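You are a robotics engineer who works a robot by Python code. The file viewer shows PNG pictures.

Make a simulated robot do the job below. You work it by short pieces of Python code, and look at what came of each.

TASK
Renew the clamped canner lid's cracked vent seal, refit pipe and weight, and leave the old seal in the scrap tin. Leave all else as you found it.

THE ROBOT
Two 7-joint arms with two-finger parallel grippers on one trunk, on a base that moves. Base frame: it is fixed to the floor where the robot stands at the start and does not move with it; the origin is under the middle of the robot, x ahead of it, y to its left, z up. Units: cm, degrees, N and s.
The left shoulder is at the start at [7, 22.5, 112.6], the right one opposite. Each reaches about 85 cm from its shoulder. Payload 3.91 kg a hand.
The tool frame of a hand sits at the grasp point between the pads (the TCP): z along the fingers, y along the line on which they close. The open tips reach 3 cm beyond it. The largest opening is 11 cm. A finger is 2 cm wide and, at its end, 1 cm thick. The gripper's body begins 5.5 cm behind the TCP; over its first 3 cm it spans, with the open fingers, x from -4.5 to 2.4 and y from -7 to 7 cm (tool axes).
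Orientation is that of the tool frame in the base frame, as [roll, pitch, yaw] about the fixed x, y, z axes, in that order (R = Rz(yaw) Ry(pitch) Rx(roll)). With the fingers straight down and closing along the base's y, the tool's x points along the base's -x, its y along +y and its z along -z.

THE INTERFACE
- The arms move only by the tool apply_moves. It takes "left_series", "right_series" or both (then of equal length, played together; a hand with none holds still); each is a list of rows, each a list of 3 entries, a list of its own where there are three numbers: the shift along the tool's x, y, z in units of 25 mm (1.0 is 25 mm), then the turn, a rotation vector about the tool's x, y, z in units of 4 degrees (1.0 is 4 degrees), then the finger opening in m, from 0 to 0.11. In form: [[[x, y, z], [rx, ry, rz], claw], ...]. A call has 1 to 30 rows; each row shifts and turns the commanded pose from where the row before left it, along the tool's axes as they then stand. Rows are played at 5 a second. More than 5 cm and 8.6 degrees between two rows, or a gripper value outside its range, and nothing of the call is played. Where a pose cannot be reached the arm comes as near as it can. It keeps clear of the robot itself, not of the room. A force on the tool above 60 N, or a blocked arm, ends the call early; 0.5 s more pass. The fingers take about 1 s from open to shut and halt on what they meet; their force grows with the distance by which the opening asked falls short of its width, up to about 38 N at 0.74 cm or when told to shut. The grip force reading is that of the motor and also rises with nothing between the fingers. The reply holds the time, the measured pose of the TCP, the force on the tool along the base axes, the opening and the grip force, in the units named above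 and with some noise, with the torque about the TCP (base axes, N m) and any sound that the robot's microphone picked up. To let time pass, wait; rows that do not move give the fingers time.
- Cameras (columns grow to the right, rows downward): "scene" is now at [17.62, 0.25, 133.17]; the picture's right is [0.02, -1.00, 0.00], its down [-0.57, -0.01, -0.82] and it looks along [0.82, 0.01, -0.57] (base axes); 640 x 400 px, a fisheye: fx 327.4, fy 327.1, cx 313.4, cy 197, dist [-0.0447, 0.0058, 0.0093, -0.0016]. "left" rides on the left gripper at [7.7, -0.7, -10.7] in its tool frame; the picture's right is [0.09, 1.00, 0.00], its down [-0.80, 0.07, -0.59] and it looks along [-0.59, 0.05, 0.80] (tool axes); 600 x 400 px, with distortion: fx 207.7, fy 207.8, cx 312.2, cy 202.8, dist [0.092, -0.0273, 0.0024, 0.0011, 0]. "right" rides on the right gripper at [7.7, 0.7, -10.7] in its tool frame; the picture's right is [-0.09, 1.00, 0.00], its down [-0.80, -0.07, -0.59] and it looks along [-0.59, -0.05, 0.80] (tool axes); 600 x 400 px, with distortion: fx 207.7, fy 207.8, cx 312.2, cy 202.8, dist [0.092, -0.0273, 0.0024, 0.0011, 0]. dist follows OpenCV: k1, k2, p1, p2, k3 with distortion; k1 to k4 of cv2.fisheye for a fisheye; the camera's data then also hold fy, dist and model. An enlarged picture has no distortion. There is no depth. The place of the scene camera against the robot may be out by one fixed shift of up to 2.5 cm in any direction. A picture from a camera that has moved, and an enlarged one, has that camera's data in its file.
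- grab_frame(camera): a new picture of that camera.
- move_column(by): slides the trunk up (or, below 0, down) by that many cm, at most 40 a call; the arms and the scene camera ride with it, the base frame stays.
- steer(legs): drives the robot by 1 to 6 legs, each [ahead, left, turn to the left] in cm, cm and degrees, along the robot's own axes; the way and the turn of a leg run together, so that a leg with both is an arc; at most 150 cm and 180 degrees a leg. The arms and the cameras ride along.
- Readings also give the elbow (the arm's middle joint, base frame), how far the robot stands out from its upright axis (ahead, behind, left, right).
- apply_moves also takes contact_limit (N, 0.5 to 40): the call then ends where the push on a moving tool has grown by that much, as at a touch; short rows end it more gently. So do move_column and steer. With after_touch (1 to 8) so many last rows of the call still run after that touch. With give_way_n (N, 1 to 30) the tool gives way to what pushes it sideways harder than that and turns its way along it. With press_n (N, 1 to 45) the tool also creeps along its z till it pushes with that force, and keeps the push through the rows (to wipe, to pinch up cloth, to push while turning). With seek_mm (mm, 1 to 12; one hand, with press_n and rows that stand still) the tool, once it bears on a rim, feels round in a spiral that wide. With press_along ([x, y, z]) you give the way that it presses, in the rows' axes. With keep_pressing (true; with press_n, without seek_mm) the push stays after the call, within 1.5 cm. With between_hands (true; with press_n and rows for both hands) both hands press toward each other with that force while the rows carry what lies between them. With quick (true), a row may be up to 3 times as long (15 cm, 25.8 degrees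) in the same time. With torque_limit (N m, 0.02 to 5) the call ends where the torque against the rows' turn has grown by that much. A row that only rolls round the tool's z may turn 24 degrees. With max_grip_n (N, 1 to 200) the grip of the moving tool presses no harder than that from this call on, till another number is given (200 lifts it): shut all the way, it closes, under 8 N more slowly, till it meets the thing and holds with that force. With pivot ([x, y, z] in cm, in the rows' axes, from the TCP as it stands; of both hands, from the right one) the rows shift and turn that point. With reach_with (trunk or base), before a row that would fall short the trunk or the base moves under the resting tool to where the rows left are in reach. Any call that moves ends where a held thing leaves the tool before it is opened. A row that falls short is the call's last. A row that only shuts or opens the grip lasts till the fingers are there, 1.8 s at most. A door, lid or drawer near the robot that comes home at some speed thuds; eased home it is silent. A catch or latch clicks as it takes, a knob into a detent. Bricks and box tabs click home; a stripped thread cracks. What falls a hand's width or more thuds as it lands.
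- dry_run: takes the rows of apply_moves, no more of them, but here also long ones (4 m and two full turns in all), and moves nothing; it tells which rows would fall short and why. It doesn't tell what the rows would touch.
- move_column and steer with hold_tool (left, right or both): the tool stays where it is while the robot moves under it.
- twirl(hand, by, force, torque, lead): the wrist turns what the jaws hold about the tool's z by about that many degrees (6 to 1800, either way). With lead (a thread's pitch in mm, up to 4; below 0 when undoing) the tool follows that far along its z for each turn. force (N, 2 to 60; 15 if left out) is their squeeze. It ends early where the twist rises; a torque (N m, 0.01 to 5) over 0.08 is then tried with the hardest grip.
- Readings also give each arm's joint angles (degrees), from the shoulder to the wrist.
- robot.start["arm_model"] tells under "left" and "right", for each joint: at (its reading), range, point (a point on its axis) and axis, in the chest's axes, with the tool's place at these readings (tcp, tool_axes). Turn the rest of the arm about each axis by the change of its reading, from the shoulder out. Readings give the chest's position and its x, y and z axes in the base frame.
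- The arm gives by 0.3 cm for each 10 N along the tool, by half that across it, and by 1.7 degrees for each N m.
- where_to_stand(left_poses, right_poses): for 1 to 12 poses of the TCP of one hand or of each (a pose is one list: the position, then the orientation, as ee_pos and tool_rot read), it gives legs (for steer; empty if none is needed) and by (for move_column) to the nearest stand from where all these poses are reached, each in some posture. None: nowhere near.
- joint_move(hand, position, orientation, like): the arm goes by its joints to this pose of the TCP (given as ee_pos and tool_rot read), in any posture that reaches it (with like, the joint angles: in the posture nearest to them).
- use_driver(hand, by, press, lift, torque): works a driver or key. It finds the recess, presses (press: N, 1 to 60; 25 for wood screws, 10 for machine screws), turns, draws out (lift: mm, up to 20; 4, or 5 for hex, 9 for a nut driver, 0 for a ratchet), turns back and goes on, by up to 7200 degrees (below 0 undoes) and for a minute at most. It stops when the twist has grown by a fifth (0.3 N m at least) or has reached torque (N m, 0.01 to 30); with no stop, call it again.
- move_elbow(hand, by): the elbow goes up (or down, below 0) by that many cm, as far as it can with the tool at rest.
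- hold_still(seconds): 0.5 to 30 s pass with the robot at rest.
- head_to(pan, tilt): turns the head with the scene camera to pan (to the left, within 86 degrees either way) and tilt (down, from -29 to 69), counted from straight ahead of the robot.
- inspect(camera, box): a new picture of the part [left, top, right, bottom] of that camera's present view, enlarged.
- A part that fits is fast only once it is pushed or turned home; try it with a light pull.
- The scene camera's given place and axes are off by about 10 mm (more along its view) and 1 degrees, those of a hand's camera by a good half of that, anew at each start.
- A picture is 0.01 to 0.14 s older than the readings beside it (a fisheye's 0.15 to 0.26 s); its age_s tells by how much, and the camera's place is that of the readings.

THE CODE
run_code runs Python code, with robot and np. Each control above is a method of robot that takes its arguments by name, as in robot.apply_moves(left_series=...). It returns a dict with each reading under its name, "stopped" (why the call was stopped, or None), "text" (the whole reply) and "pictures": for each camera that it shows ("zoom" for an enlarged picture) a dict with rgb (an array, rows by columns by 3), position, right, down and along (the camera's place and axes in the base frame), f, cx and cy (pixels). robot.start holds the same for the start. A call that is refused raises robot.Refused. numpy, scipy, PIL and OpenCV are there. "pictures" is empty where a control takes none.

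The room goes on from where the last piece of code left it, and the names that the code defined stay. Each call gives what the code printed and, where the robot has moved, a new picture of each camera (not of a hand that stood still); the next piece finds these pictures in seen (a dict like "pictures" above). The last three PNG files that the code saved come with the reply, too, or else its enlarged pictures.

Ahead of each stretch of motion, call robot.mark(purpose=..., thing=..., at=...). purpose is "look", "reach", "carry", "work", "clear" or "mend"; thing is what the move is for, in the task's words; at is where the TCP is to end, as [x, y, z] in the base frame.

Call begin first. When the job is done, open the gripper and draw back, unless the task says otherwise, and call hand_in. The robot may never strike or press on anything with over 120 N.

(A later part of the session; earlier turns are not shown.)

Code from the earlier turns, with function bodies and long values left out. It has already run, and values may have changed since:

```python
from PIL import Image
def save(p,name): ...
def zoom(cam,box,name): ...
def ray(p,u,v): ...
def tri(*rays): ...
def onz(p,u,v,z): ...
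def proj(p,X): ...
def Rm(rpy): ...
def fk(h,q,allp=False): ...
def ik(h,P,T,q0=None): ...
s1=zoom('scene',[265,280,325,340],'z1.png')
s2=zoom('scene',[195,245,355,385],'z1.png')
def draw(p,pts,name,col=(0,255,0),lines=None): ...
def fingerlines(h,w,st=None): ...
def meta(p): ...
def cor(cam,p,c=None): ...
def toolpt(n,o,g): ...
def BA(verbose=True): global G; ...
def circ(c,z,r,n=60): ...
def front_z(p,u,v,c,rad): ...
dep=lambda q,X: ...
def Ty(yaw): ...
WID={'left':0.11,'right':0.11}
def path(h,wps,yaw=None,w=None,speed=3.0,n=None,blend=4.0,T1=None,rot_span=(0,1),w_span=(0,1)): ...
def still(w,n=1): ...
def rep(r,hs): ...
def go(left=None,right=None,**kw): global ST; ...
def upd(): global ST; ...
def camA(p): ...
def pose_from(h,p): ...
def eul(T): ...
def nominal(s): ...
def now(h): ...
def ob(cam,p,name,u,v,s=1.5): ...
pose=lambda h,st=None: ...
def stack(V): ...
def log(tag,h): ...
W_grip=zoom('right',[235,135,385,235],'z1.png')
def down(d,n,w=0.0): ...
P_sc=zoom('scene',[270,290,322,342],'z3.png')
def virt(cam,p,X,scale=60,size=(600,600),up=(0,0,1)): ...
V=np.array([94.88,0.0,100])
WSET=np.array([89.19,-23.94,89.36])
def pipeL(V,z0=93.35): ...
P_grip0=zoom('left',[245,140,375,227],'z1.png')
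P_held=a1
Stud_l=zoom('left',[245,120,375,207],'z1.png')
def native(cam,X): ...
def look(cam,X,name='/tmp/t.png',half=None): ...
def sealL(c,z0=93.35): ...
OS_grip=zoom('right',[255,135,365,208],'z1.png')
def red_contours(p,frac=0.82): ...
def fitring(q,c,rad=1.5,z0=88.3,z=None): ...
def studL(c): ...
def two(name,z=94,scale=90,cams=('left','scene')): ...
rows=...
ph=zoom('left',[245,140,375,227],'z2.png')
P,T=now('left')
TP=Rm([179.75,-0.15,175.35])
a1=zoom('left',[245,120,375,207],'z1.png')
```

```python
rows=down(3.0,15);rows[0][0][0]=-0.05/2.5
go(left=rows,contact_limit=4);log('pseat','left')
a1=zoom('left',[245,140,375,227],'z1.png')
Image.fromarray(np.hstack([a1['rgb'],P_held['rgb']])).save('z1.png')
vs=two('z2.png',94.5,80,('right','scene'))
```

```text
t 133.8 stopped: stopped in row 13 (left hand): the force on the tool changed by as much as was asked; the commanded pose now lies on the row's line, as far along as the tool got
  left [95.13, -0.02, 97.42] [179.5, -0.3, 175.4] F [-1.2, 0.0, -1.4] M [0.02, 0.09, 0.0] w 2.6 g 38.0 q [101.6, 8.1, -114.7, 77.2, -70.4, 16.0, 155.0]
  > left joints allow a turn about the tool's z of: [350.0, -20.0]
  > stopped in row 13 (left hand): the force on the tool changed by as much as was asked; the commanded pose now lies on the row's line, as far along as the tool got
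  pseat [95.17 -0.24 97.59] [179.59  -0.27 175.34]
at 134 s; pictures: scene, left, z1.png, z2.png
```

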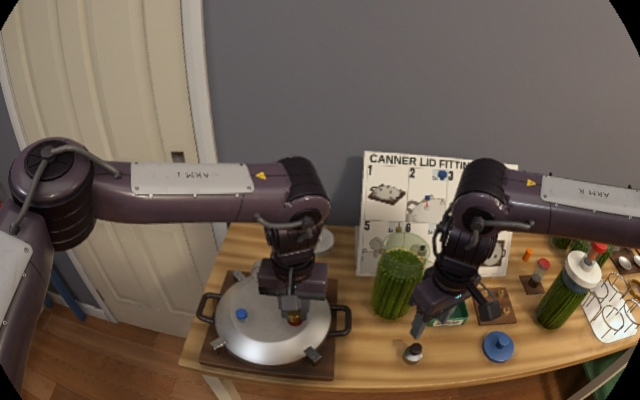

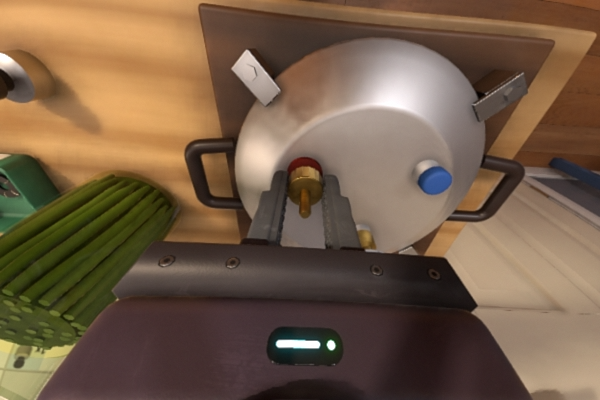

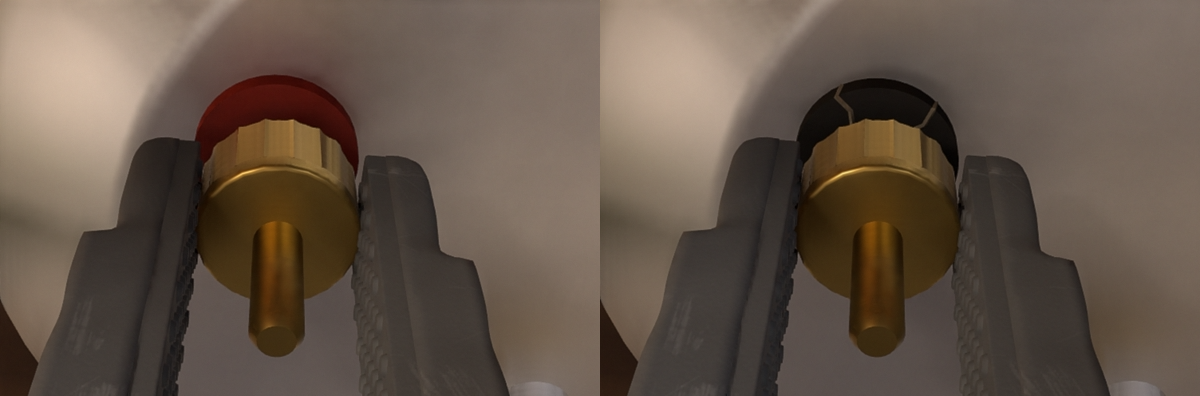

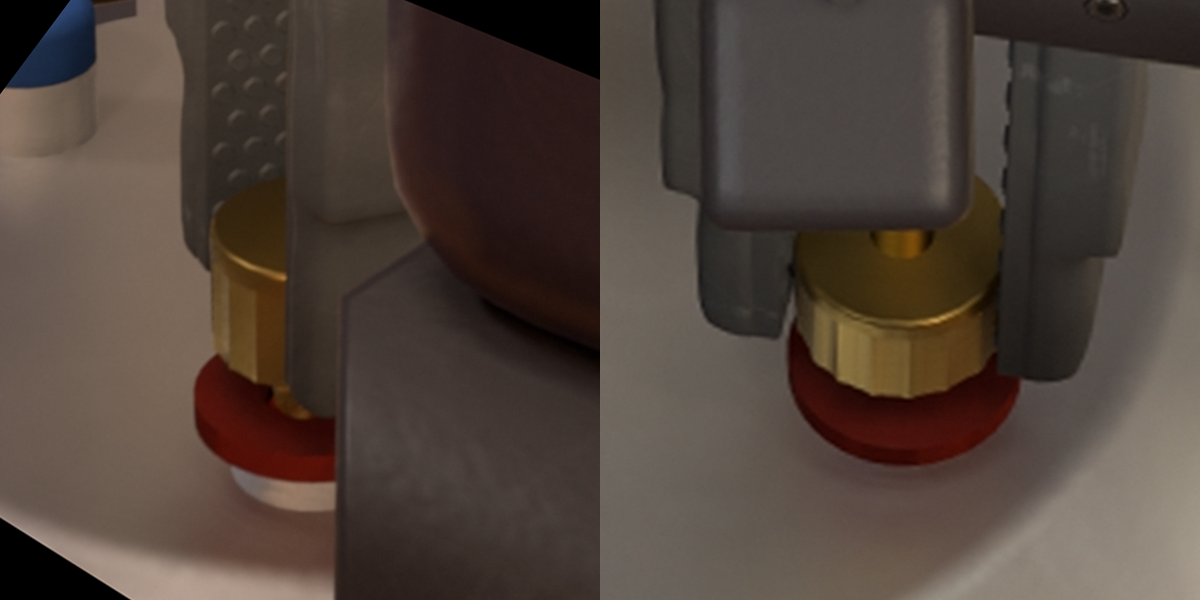

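```python
robot.mark(purpose="work",thing="pipe",at=[95.0,0,96.7])
go(left=[[[0.05/2.5,0,0],[0,0,0],0.0]]*2+still(0.0,5),press_n=5);log('ppress','left')
a1=zoom('left',[245,140,375,227],'z1.png')
Image.fromarray(np.hstack([a1['rgb'],P_held['rgb']])).save('z1.png')
vs=two('z2.png',94.5,80,('right','scene'))
```

```text
t 135.3 stopped: None
  left [94.96, -0.08, 97.17] [179.4, -0.2, 175.4] F [-2.1, 2.4, 6.3] M [0.08, 0.06, 0.0] w 2.6 g 37.2 q [101.1, 7.9, -114.8, 76.8, -70.3, 15.8, 154.9]
  > left_mean force: [-1.41, 2.42, 2.12]
  > right_mean force: [0.08, -0.23, -0.35]
  > left joints allow a turn about the tool's z of: [350.0, -20.0]
  ppress [95.01 -0.16 97.32] [179.54  -0.2  175.44]
at 135 s; pictures: scene, left, z1.png, z2.png
```

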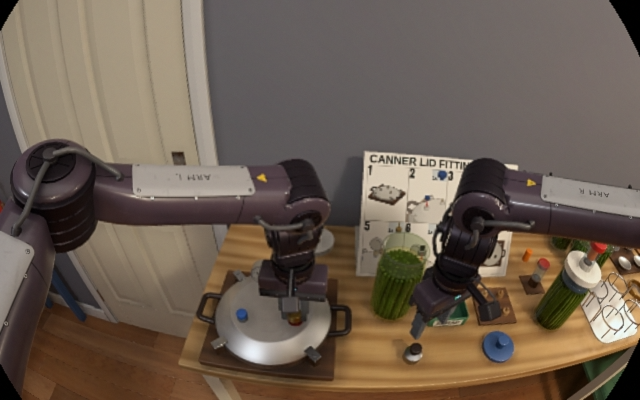

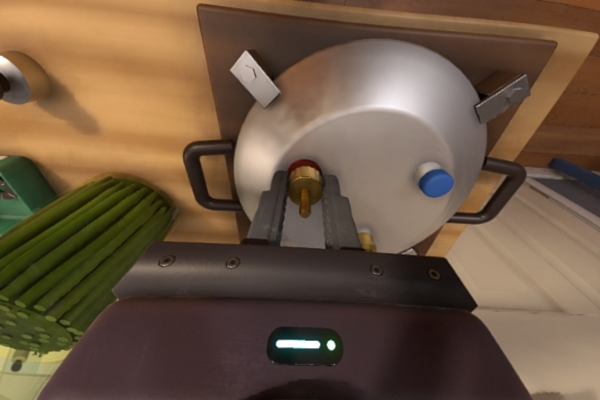

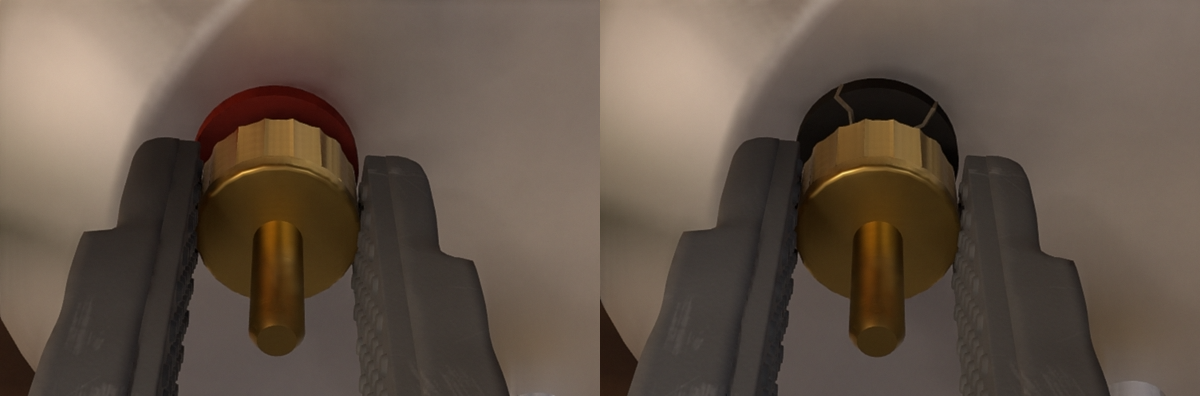

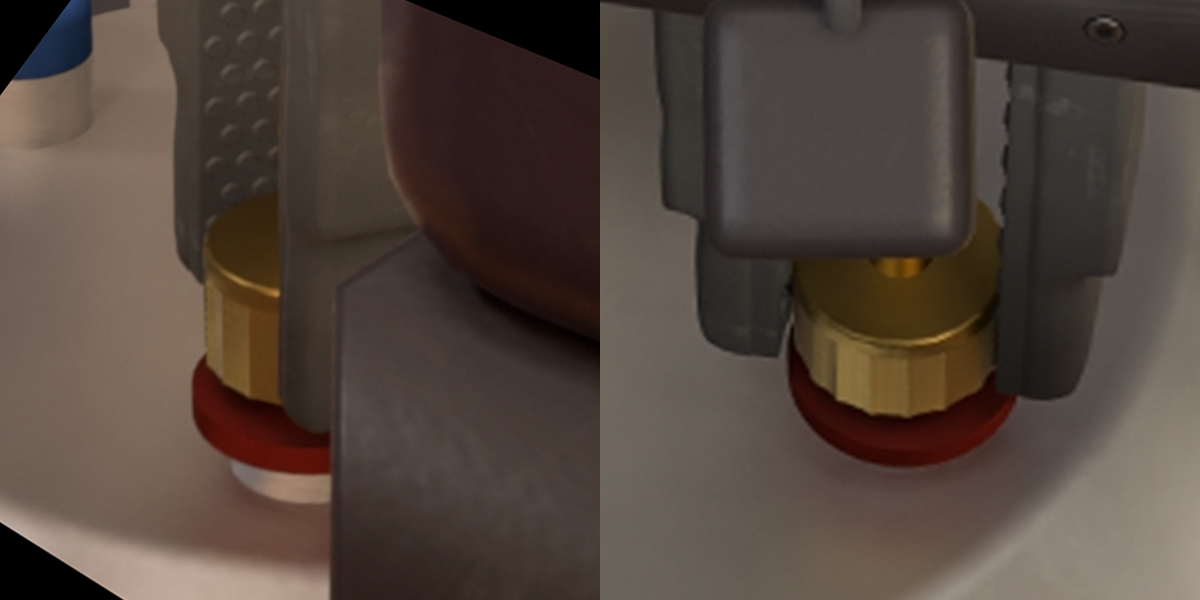

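```python
r=robot.twirl(hand='left',by=1500,force=30,lead=1.5,torque=0.35);ST=r;rep(r,['left']);log('tw3','left')
a1=zoom('left',[245,140,375,227],'z1.png')
Image.fromarray(np.hstack([a1['rgb'],P_grip0['rgb']])).save('z1.png')
vs=two('z2.png',94.5,80,('right','scene'))
```

```text
t 185.8 stopped: the twist at the wrist rose to the torque asked for
  left [95.06, -0.11, 96.88] [-179.3, 0.5, 38.9] F [-0.3, 0.3, -0.2] M [-0.01, -0.03, 0.02] w 4.08 g 0.0 q [88.4, 10.7, -95.6, 71.8, -84.3, 0.7, 10.4]
  > left_mean force: [-0.46, 0.44, -0.61]
  > right_mean force: [0.17, 0.11, 0.13]
  > fingers rolled: 1095.0
  > strokes: 9
  > stopped: the twist at the wrist rose to the torque asked for
  tw3 [95.17 -0.15 96.94] [-179.33    0.44   38.92]
at 186 s; pictures: scene, left, z1.png, z2.png
```

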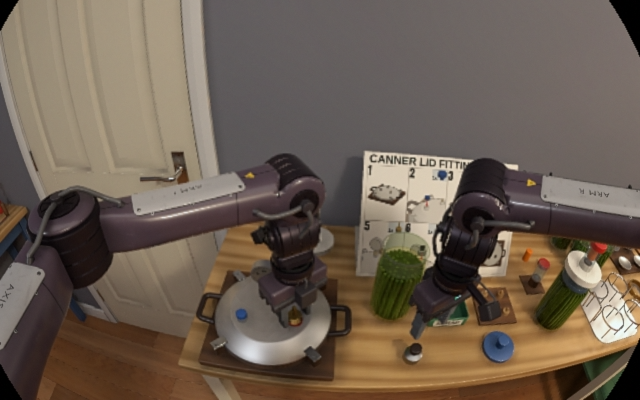

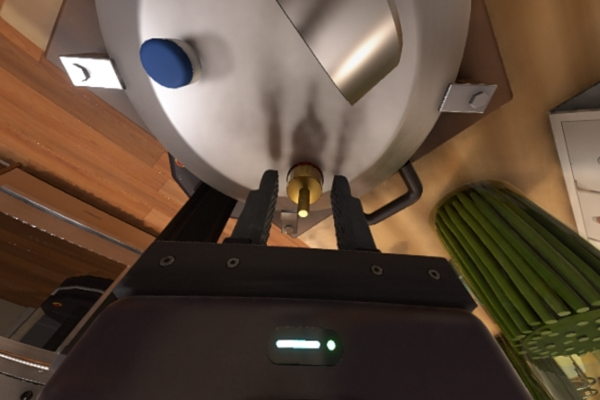

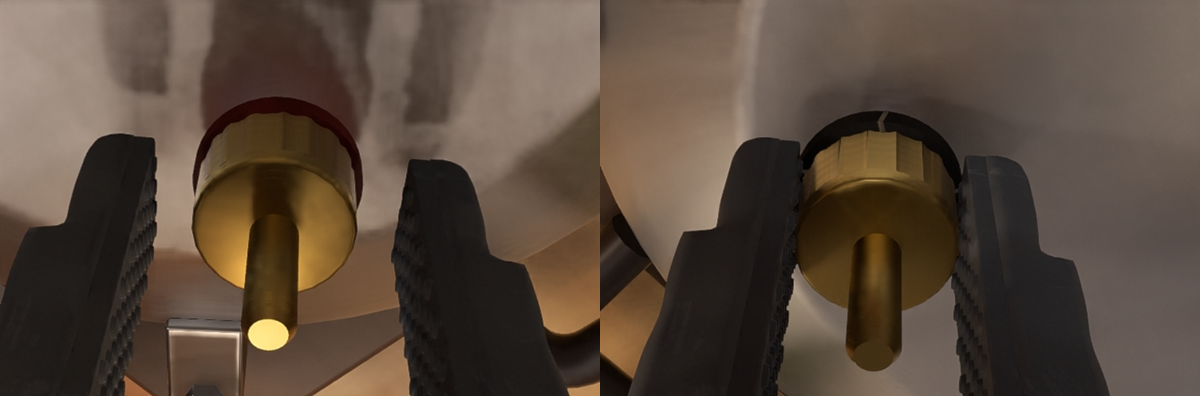

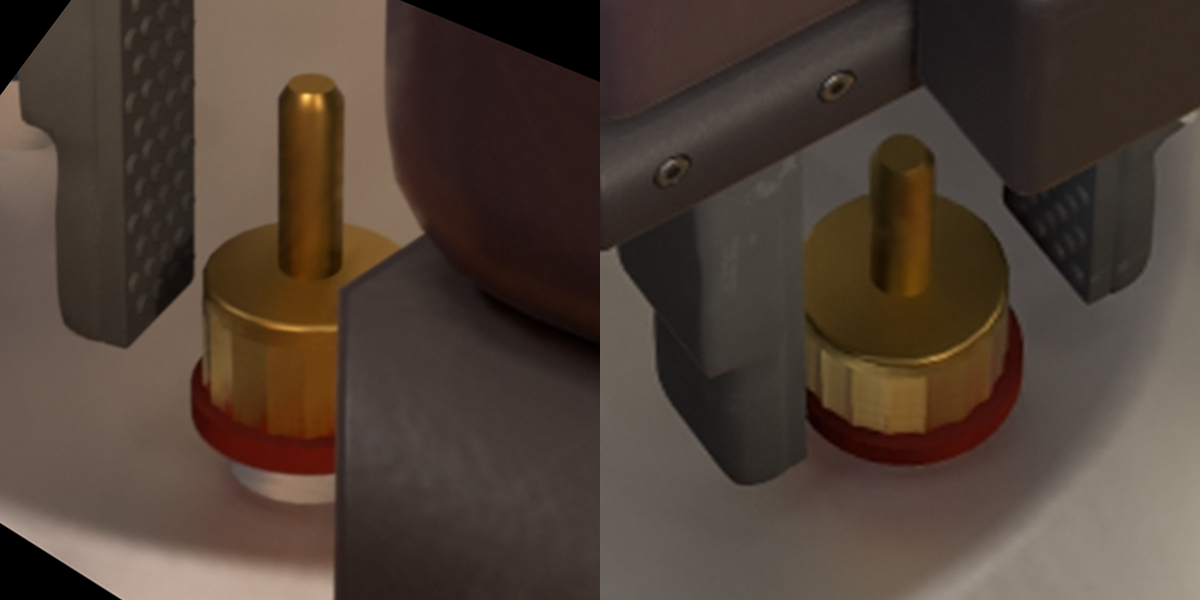

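```python
X=[V[0],V[1],94.5]
v0=virt('scene',P_sc,X,scale=100);v1=virt('scene',look('scene',X),X,scale=100)
Image.fromarray(np.hstack([v0['rgb'],v1['rgb']])).save('z1.png');print(ST['text'])
```

```text
time: 185.8
left_ee_pos: [95.06, -0.11, 96.88]
left_tool_rot: [-179.3, 0.5, 38.9]
left_ft_force: [-0.3, 0.3, -0.2]
left_mean force: [-0.46, 0.44, -0.61]
left_moment: [-0.01, -0.03, 0.02]
left_width: 4.08
left_grasp_force: 0.0
left_joint angles: [88.4, 10.7, -95.6, 71.8, -84.3, 0.7, 10.4]
left_elbow: [79.48, 24.01, 126.59]
right_ee_pos: [89.42, -24.08, 100.72]
right_tool_rot: [-179.8, -0.3, -154.9]
right_ft_force: [-0.6, -0.4, -0.1]
right_mean force: [0.17, 0.11, 0.13]
right_moment: [-0.01, 0.01, -0.01]
right_width: 5.36
right_grasp_force: 0.0
right_joint angles: [112.8, 44.7, -120.0, 106.5, -72.8, 11.4, 123.9]
right_elbow: [70.24, -44.67, 135.39]
trunk travel left (down, up): [-77.1, 16.9]
robot x, y, heading: [42.16, -1.7, -0.6]
stands out: [60.8, 26.5, 32.9, 50.3]
chest position: [43.06, -2.29, 127.52]
chest axes: [[1.0, -0.0047, -0.0048], [0.0047, 1.0, 0.0011], [0.0048, -0.0011, 1.0]]
head pan, tilt: [1.0, 34.8]
fingers rolled: 1095.0
strokes: 9
stopped: the twist at the wrist rose to the torque asked for
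at 186 s; pictures: z1.png
```

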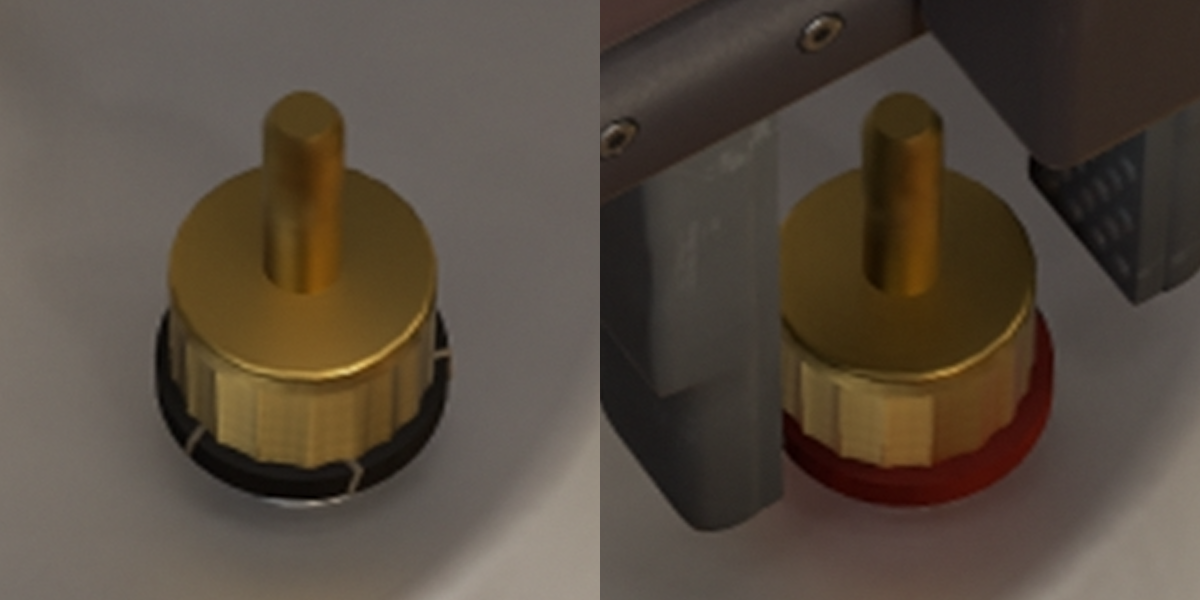

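```python
WID['left']=0.041
rows=path('left',[[95.05,-0.1,107],[91,22,106]],yaw=165,w=0.06,speed=2.5,blend=4,rot_span=(.15,1),w_span=(.3,.6))
d=robot.dry_run(left_series=rows)['text'];print(len(rows),d)
if d.startswith('every row'):
    robot.mark(purpose="clear",thing="pipe",at=[91,22,106])
    go(left=rows)
    wz=look('right',[WSET[0],WSET[1],89],'z2.png',40)
    def wtL(c,zb): return [circ(c,zb,1.85),circ(c,zb+2.05,1.85),circ(c,zb+4.3,1.25)]
    draw(cor('right',wz),[],'z2.png',lines=wtL(WSET,85.95))
    robot.mark(purpose="reach",thing="weight",at=WSET.tolist())
    go(right=path('right',[[WSET[0],WSET[1],89.75]],yaw=205.1,speed=2));log('wre','right')
    a1=zoom('right',[235,135,385,235],'z1.png');Image.fromarray(np.hstack([a1['rgb'],W_grip['rgb']])).save('z1.png')
```

```text
29 every row is in reach
t 192.7 stopped: None
  left [90.81, 22.13, 105.87] [180.0, -0.2, 164.9] F [0.2, -0.7, 0.4] M [0.01, -0.01, -0.01] w 6.07 g 0.0 q [122.5, 45.7, -124.4, 104.4, -74.8, 18.7, 129.7]
  > left joints allow a turn about the tool's z of: [300.0, -40.0]
t 194.7 stopped: None
  right [89.02, -23.92, 89.68] [179.9, 0.4, -154.8] F [-0.5, 0.5, -0.7] M [-0.02, -0.02, -0.01] w 5.36 g 0.0 q [99.1, 41.5, -124.6, 100.2, -60.4, 1.7, 121.7]
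  > right joints allow a turn about the tool's z of: [50.0, -300.0]
  wre [ 89.06 -23.81  89.77] [ 179.91    0.26 -154.8 ]
at 195 s; pictures: scene, right, left, z2.png, z1.png
```

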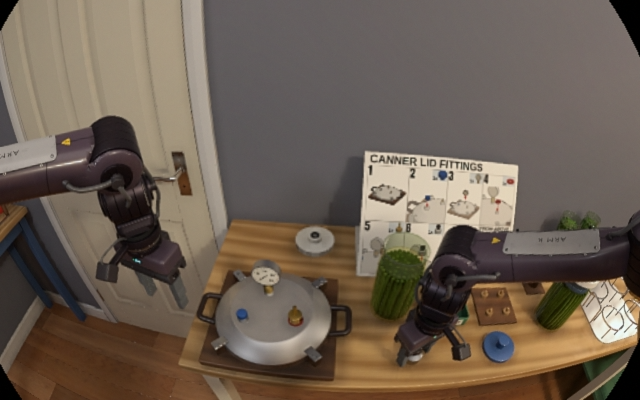

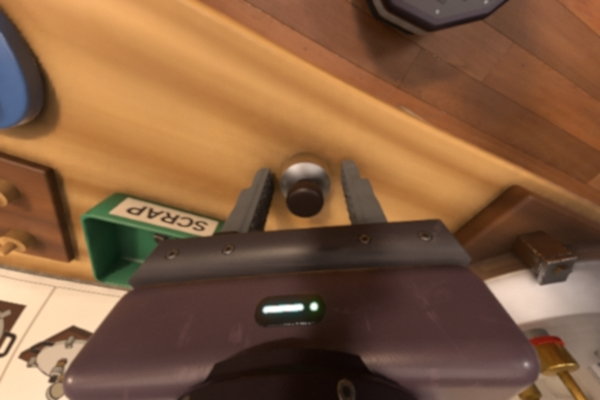

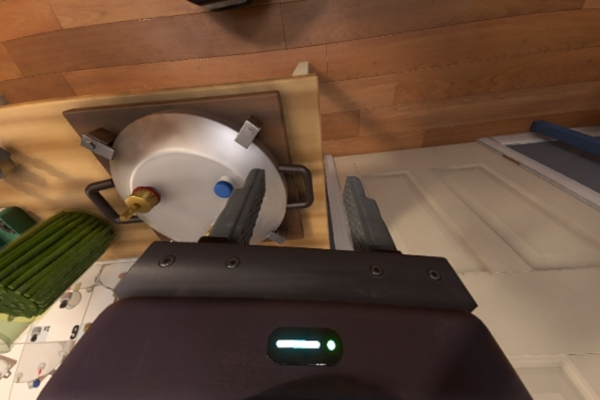

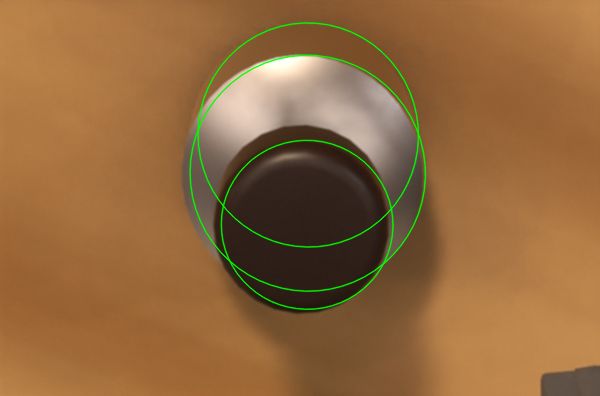

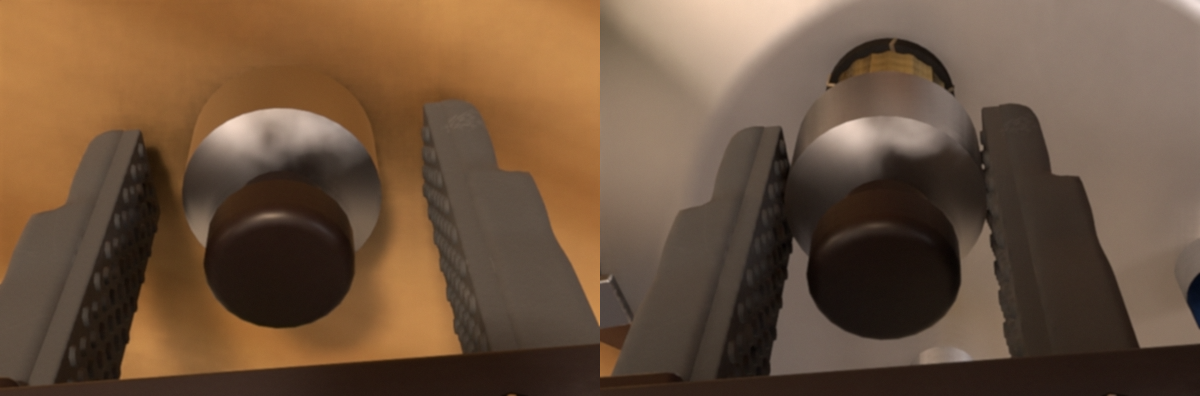

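```python
side2=zoom('right',[505,320,600,383],'z3.png');save(virt('right',side2,[V[0],V[1],94],scale=100),'z3.png')
go(right=[[[0,-0.07/2.5,0.3/2.5],[0,0,0],0.046]]+still(0.0,3),max_grip_n=22);log('wgrip2','right')
robot.mark(purpose="carry",thing="weight",at=[94.9,-0.04,99.0])
rows=path('right',[[WSET[0],WSET[1],105],[94.9,-0.04,106],[94.9,-0.04,102.3]],yaw=215,speed=2.8,blend=7,rot_span=(.3,1))
if 3.4<ST['right_width']<4:
    go(right=rows);log('whover','right')
    a1=zoom('right',[235,135,385,235],'z1.png');P,T=now('right')
    Image.fromarray(np.hstack([draw(cor('right',a1),[],None,lines=pipeL(P)),W_grip['rgb']])).save('z1.png')
    vs=two('z2.png',97,70)
```

```text
t 196.9 stopped: None
  right [89.15, -24.01, 89.3] [179.8, 0.4, -154.9] F [-0.5, 0.4, -0.6] M [0.03, 0.03, 0.0] w 3.75 g 22.8 q [98.7, 41.4, -124.6, 99.8, -60.2, 1.5, 121.5]
  > left_mean force: [0.11, 0.1, -0.28]
  > right_mean force: [-0.16, -0.16, -0.07]
  > right joints allow a turn about the tool's z of: [50.0, -300.0]
  wgrip2 [ 89.1  -23.94  89.47] [ 179.77    0.29 -154.83]
t 201.9 stopped: None
  right [95.1, -0.08, 102.08] [-179.8, -0.1, -145.2] F [-0.3, 0.3, -1.5] M [0.01, 0.02, 0.01] w 3.75 g 23.2 q [110.0, -0.2, -118.5, 74.7, -67.4, 26.2, 130.1]
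  > right joints allow a turn about the tool's z of: [50.0, -320.0]
  whover [ 95.08  -0.08 102.19] [-179.72    0.   -145.14]
at 202 s; pictures: scene, right, z3.png, z1.png, z2.png
```

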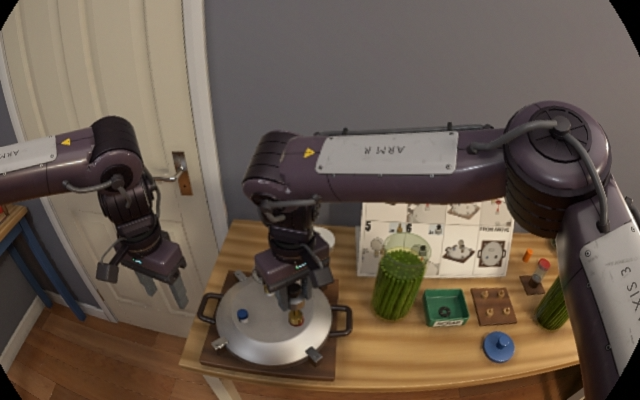

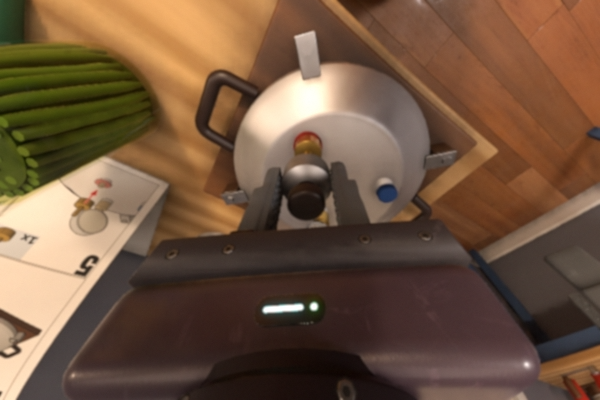

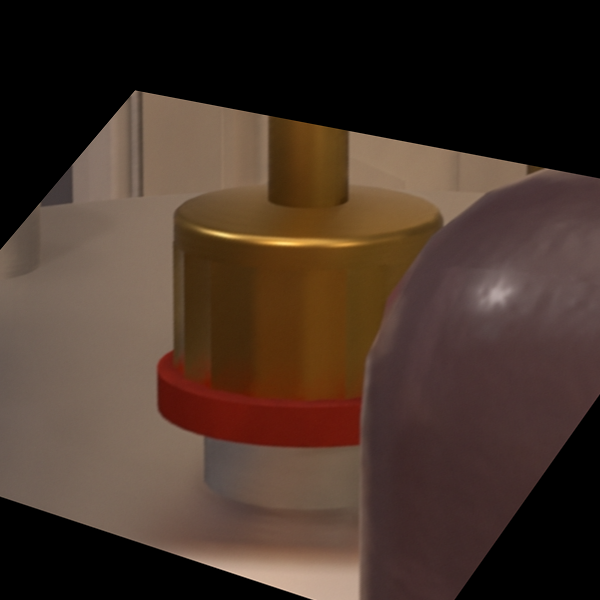

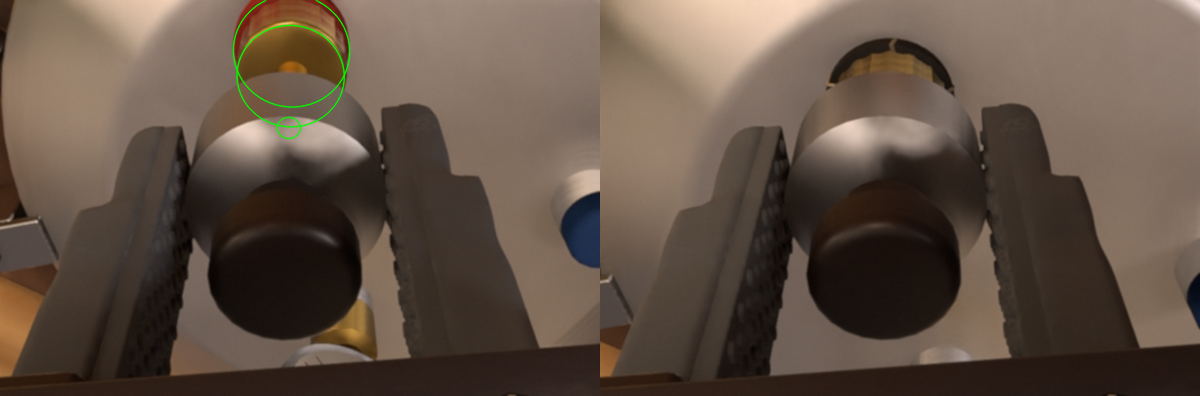

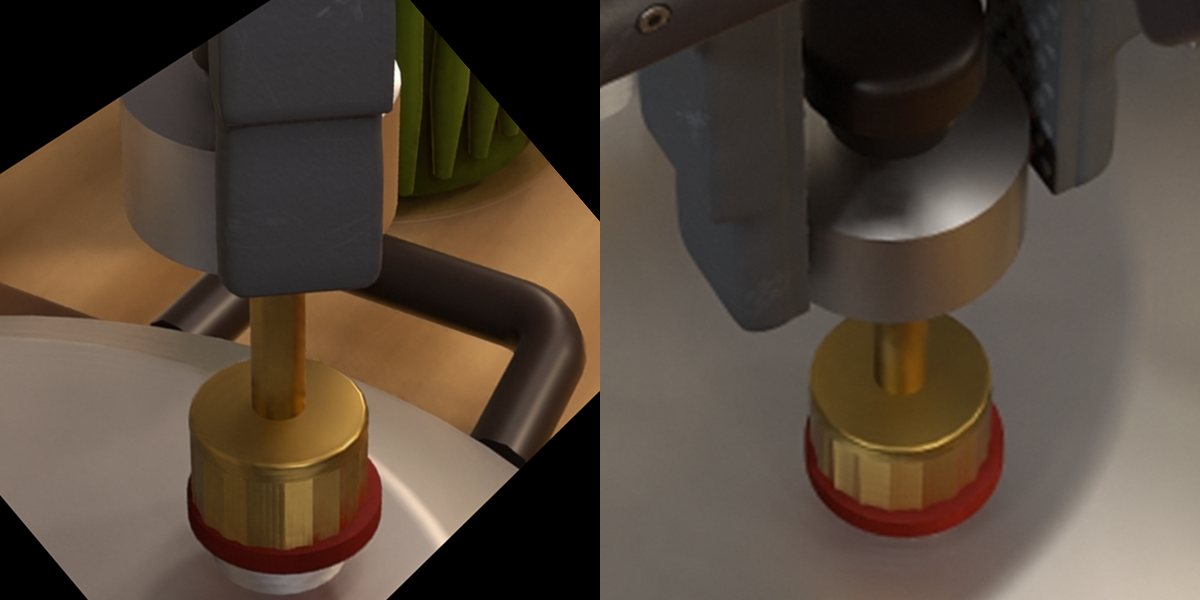

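```python
rows=down(3.6,16);rows[0][0][0]=0.19/2.5
go(right=rows,contact_limit=4);log('wseat','right')
a1=zoom('right',[235,135,385,235],'z1.png')
Image.fromarray(np.hstack([a1['rgb'],W_grip['rgb']])).save('z1.png')
vs=two('z2.png',96,70)
```

```text
t 205.8 stopped: stopped in row 16 (right hand): the force on the tool changed by as much as was asked; the commanded pose now lies on the row's line, as far along as the tool got
  right [94.85, -0.09, 99.07] [-179.8, -0.2, -145.2] F [-1.2, 0.3, -0.7] M [0.01, 0.02, 0.02] w 3.75 g 22.8 q [106.3, -0.4, -119.4, 74.1, -65.7, 23.3, 130.2]
  > right joints allow a turn about the tool's z of: [50.0, -320.0]
  > stopped in row 16 (right hand): the force on the tool changed by as much as was asked; the commanded pose now lies on the row's line, as far along as the tool got
  wseat [94.84 -0.02 99.02] [-179.77   -0.03 -145.16]
at 206 s; pictures: scene, right, z1.png, z2.png
```

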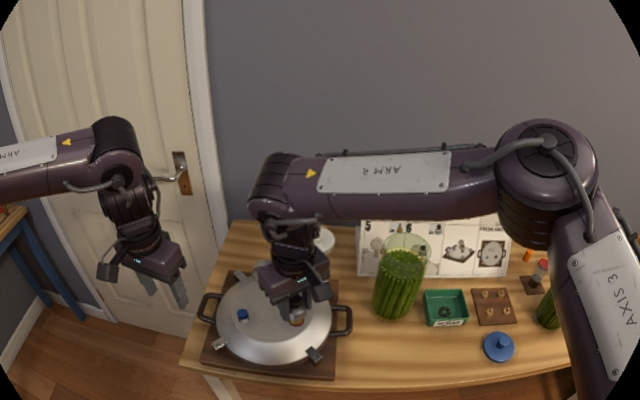

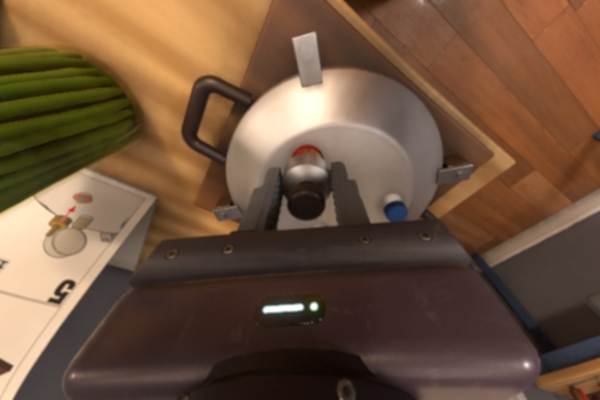

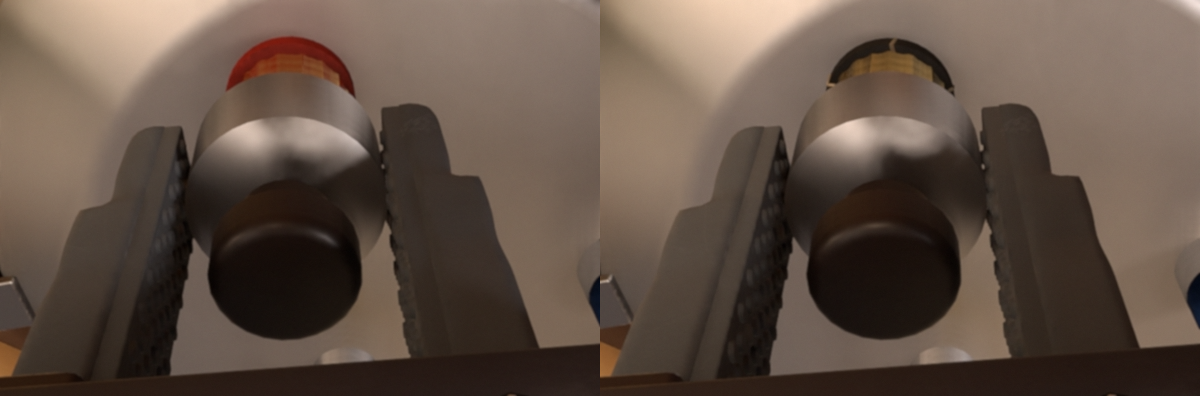

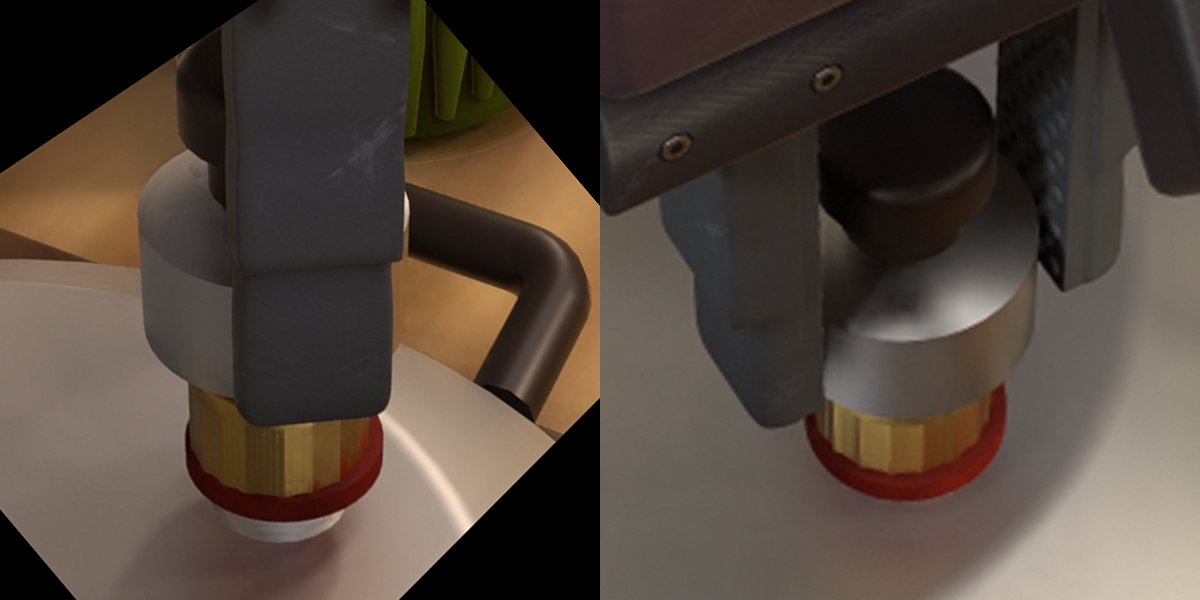

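```python
robot.mark(purpose="clear",thing="weight",at=[86,-17,110])
WID['right']=0.06
go(right=still(0.06,1)+path('right',[[94.85,-0.05,109],[86,-17,110]],speed=2.8,blend=3.5))
f1=zoom('scene',[265,280,325,340],'z1.png');Image.fromarray(np.hstack([s1['rgb'],f1['rgb']])).save('z1.png')
f2=zoom('scene',[195,245,355,385],'z2.png');Image.fromarray(np.hstack([s2['rgb'],f2['rgb']])).save('z2.png')
look('right',[100,-34,87],'z3.png',90);
```

```text
t 210.1 stopped: None
  right [85.94, -17.09, 110.2] [-179.8, -0.2, -145.2] F [-0.2, 1.0, 0.0] M [-0.02, -0.04, 0.01] w 5.95 g 0.1 q [128.9, 35.7, -119.5, 114.3, -72.7, 25.7, 129.3]
  > right joints allow a turn about the tool's z of: [40.0, -310.0]
at 210 s; pictures: scene, right, z1.png, z2.png, z3.png
```

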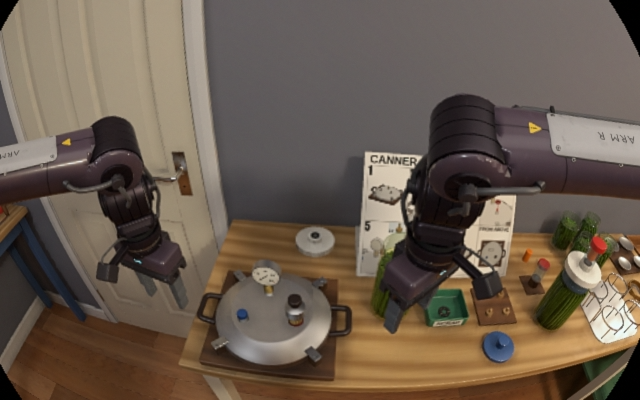

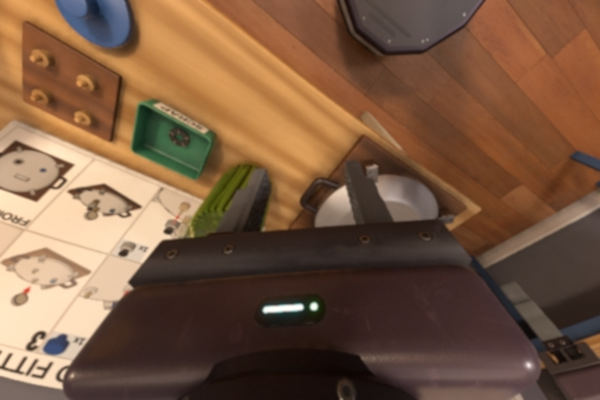

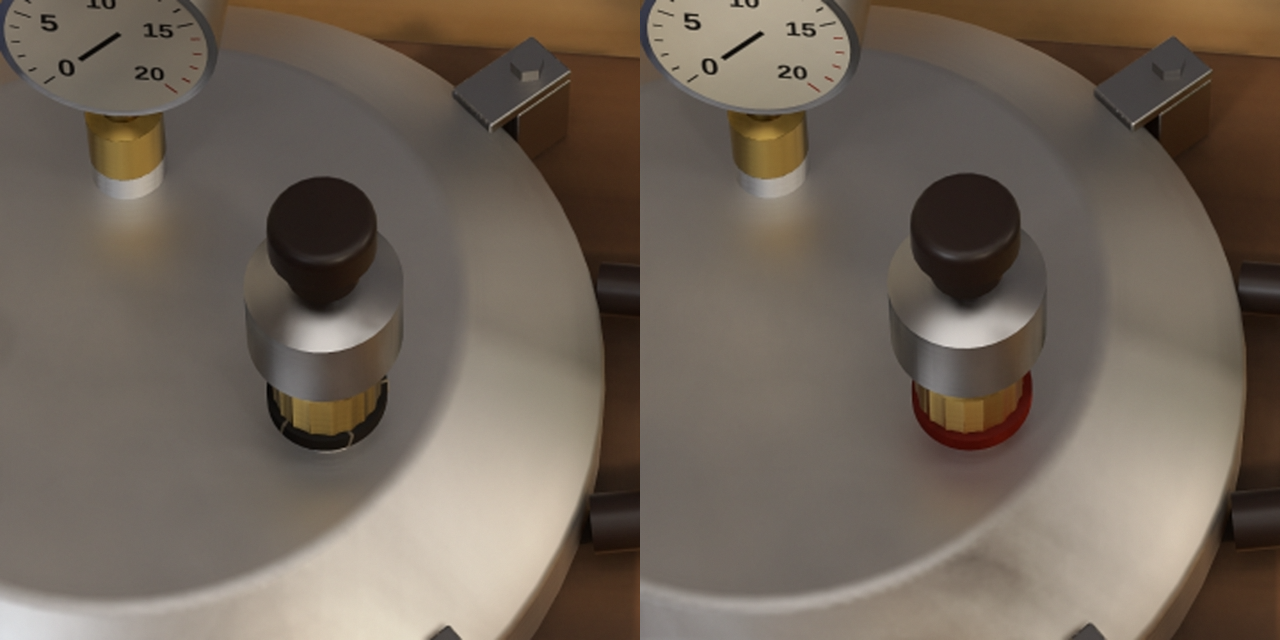

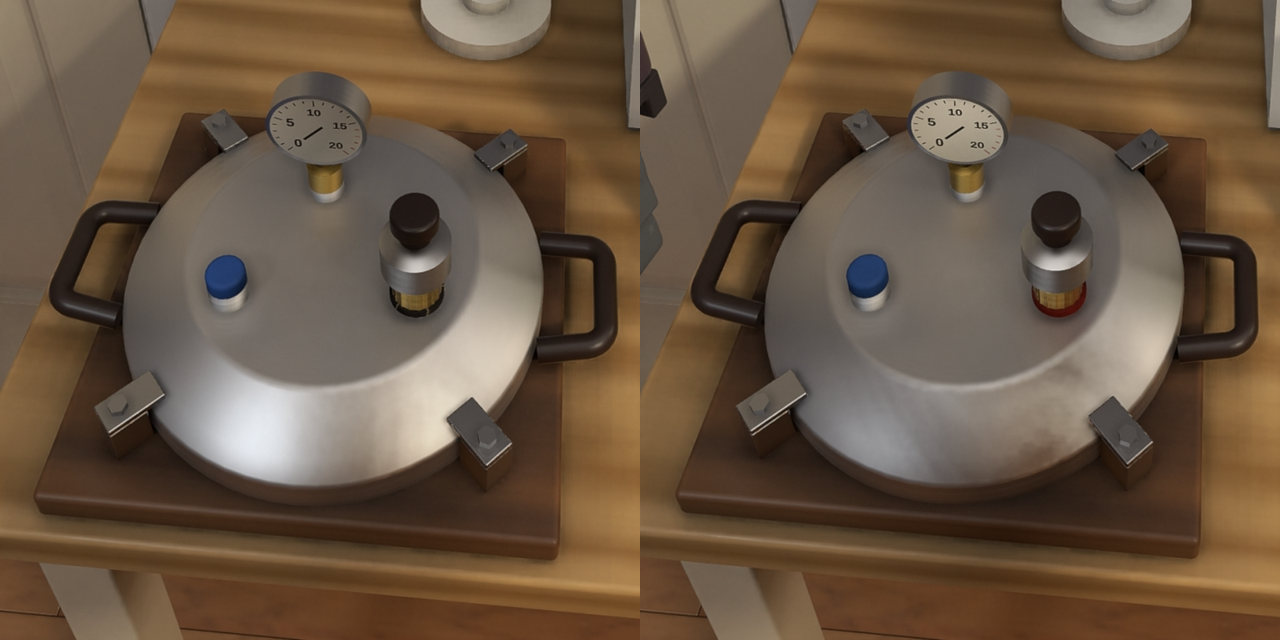

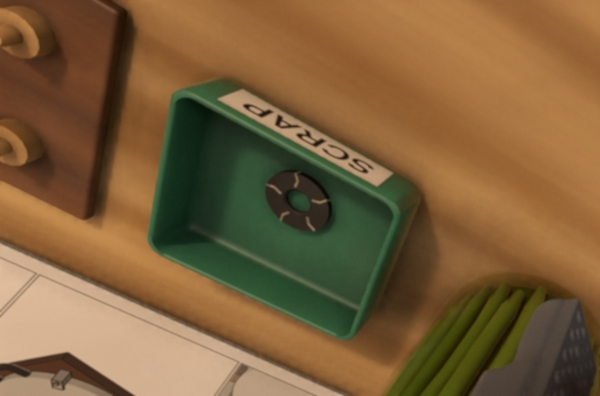

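Request:
hand_in()

```text
Handed in.
```

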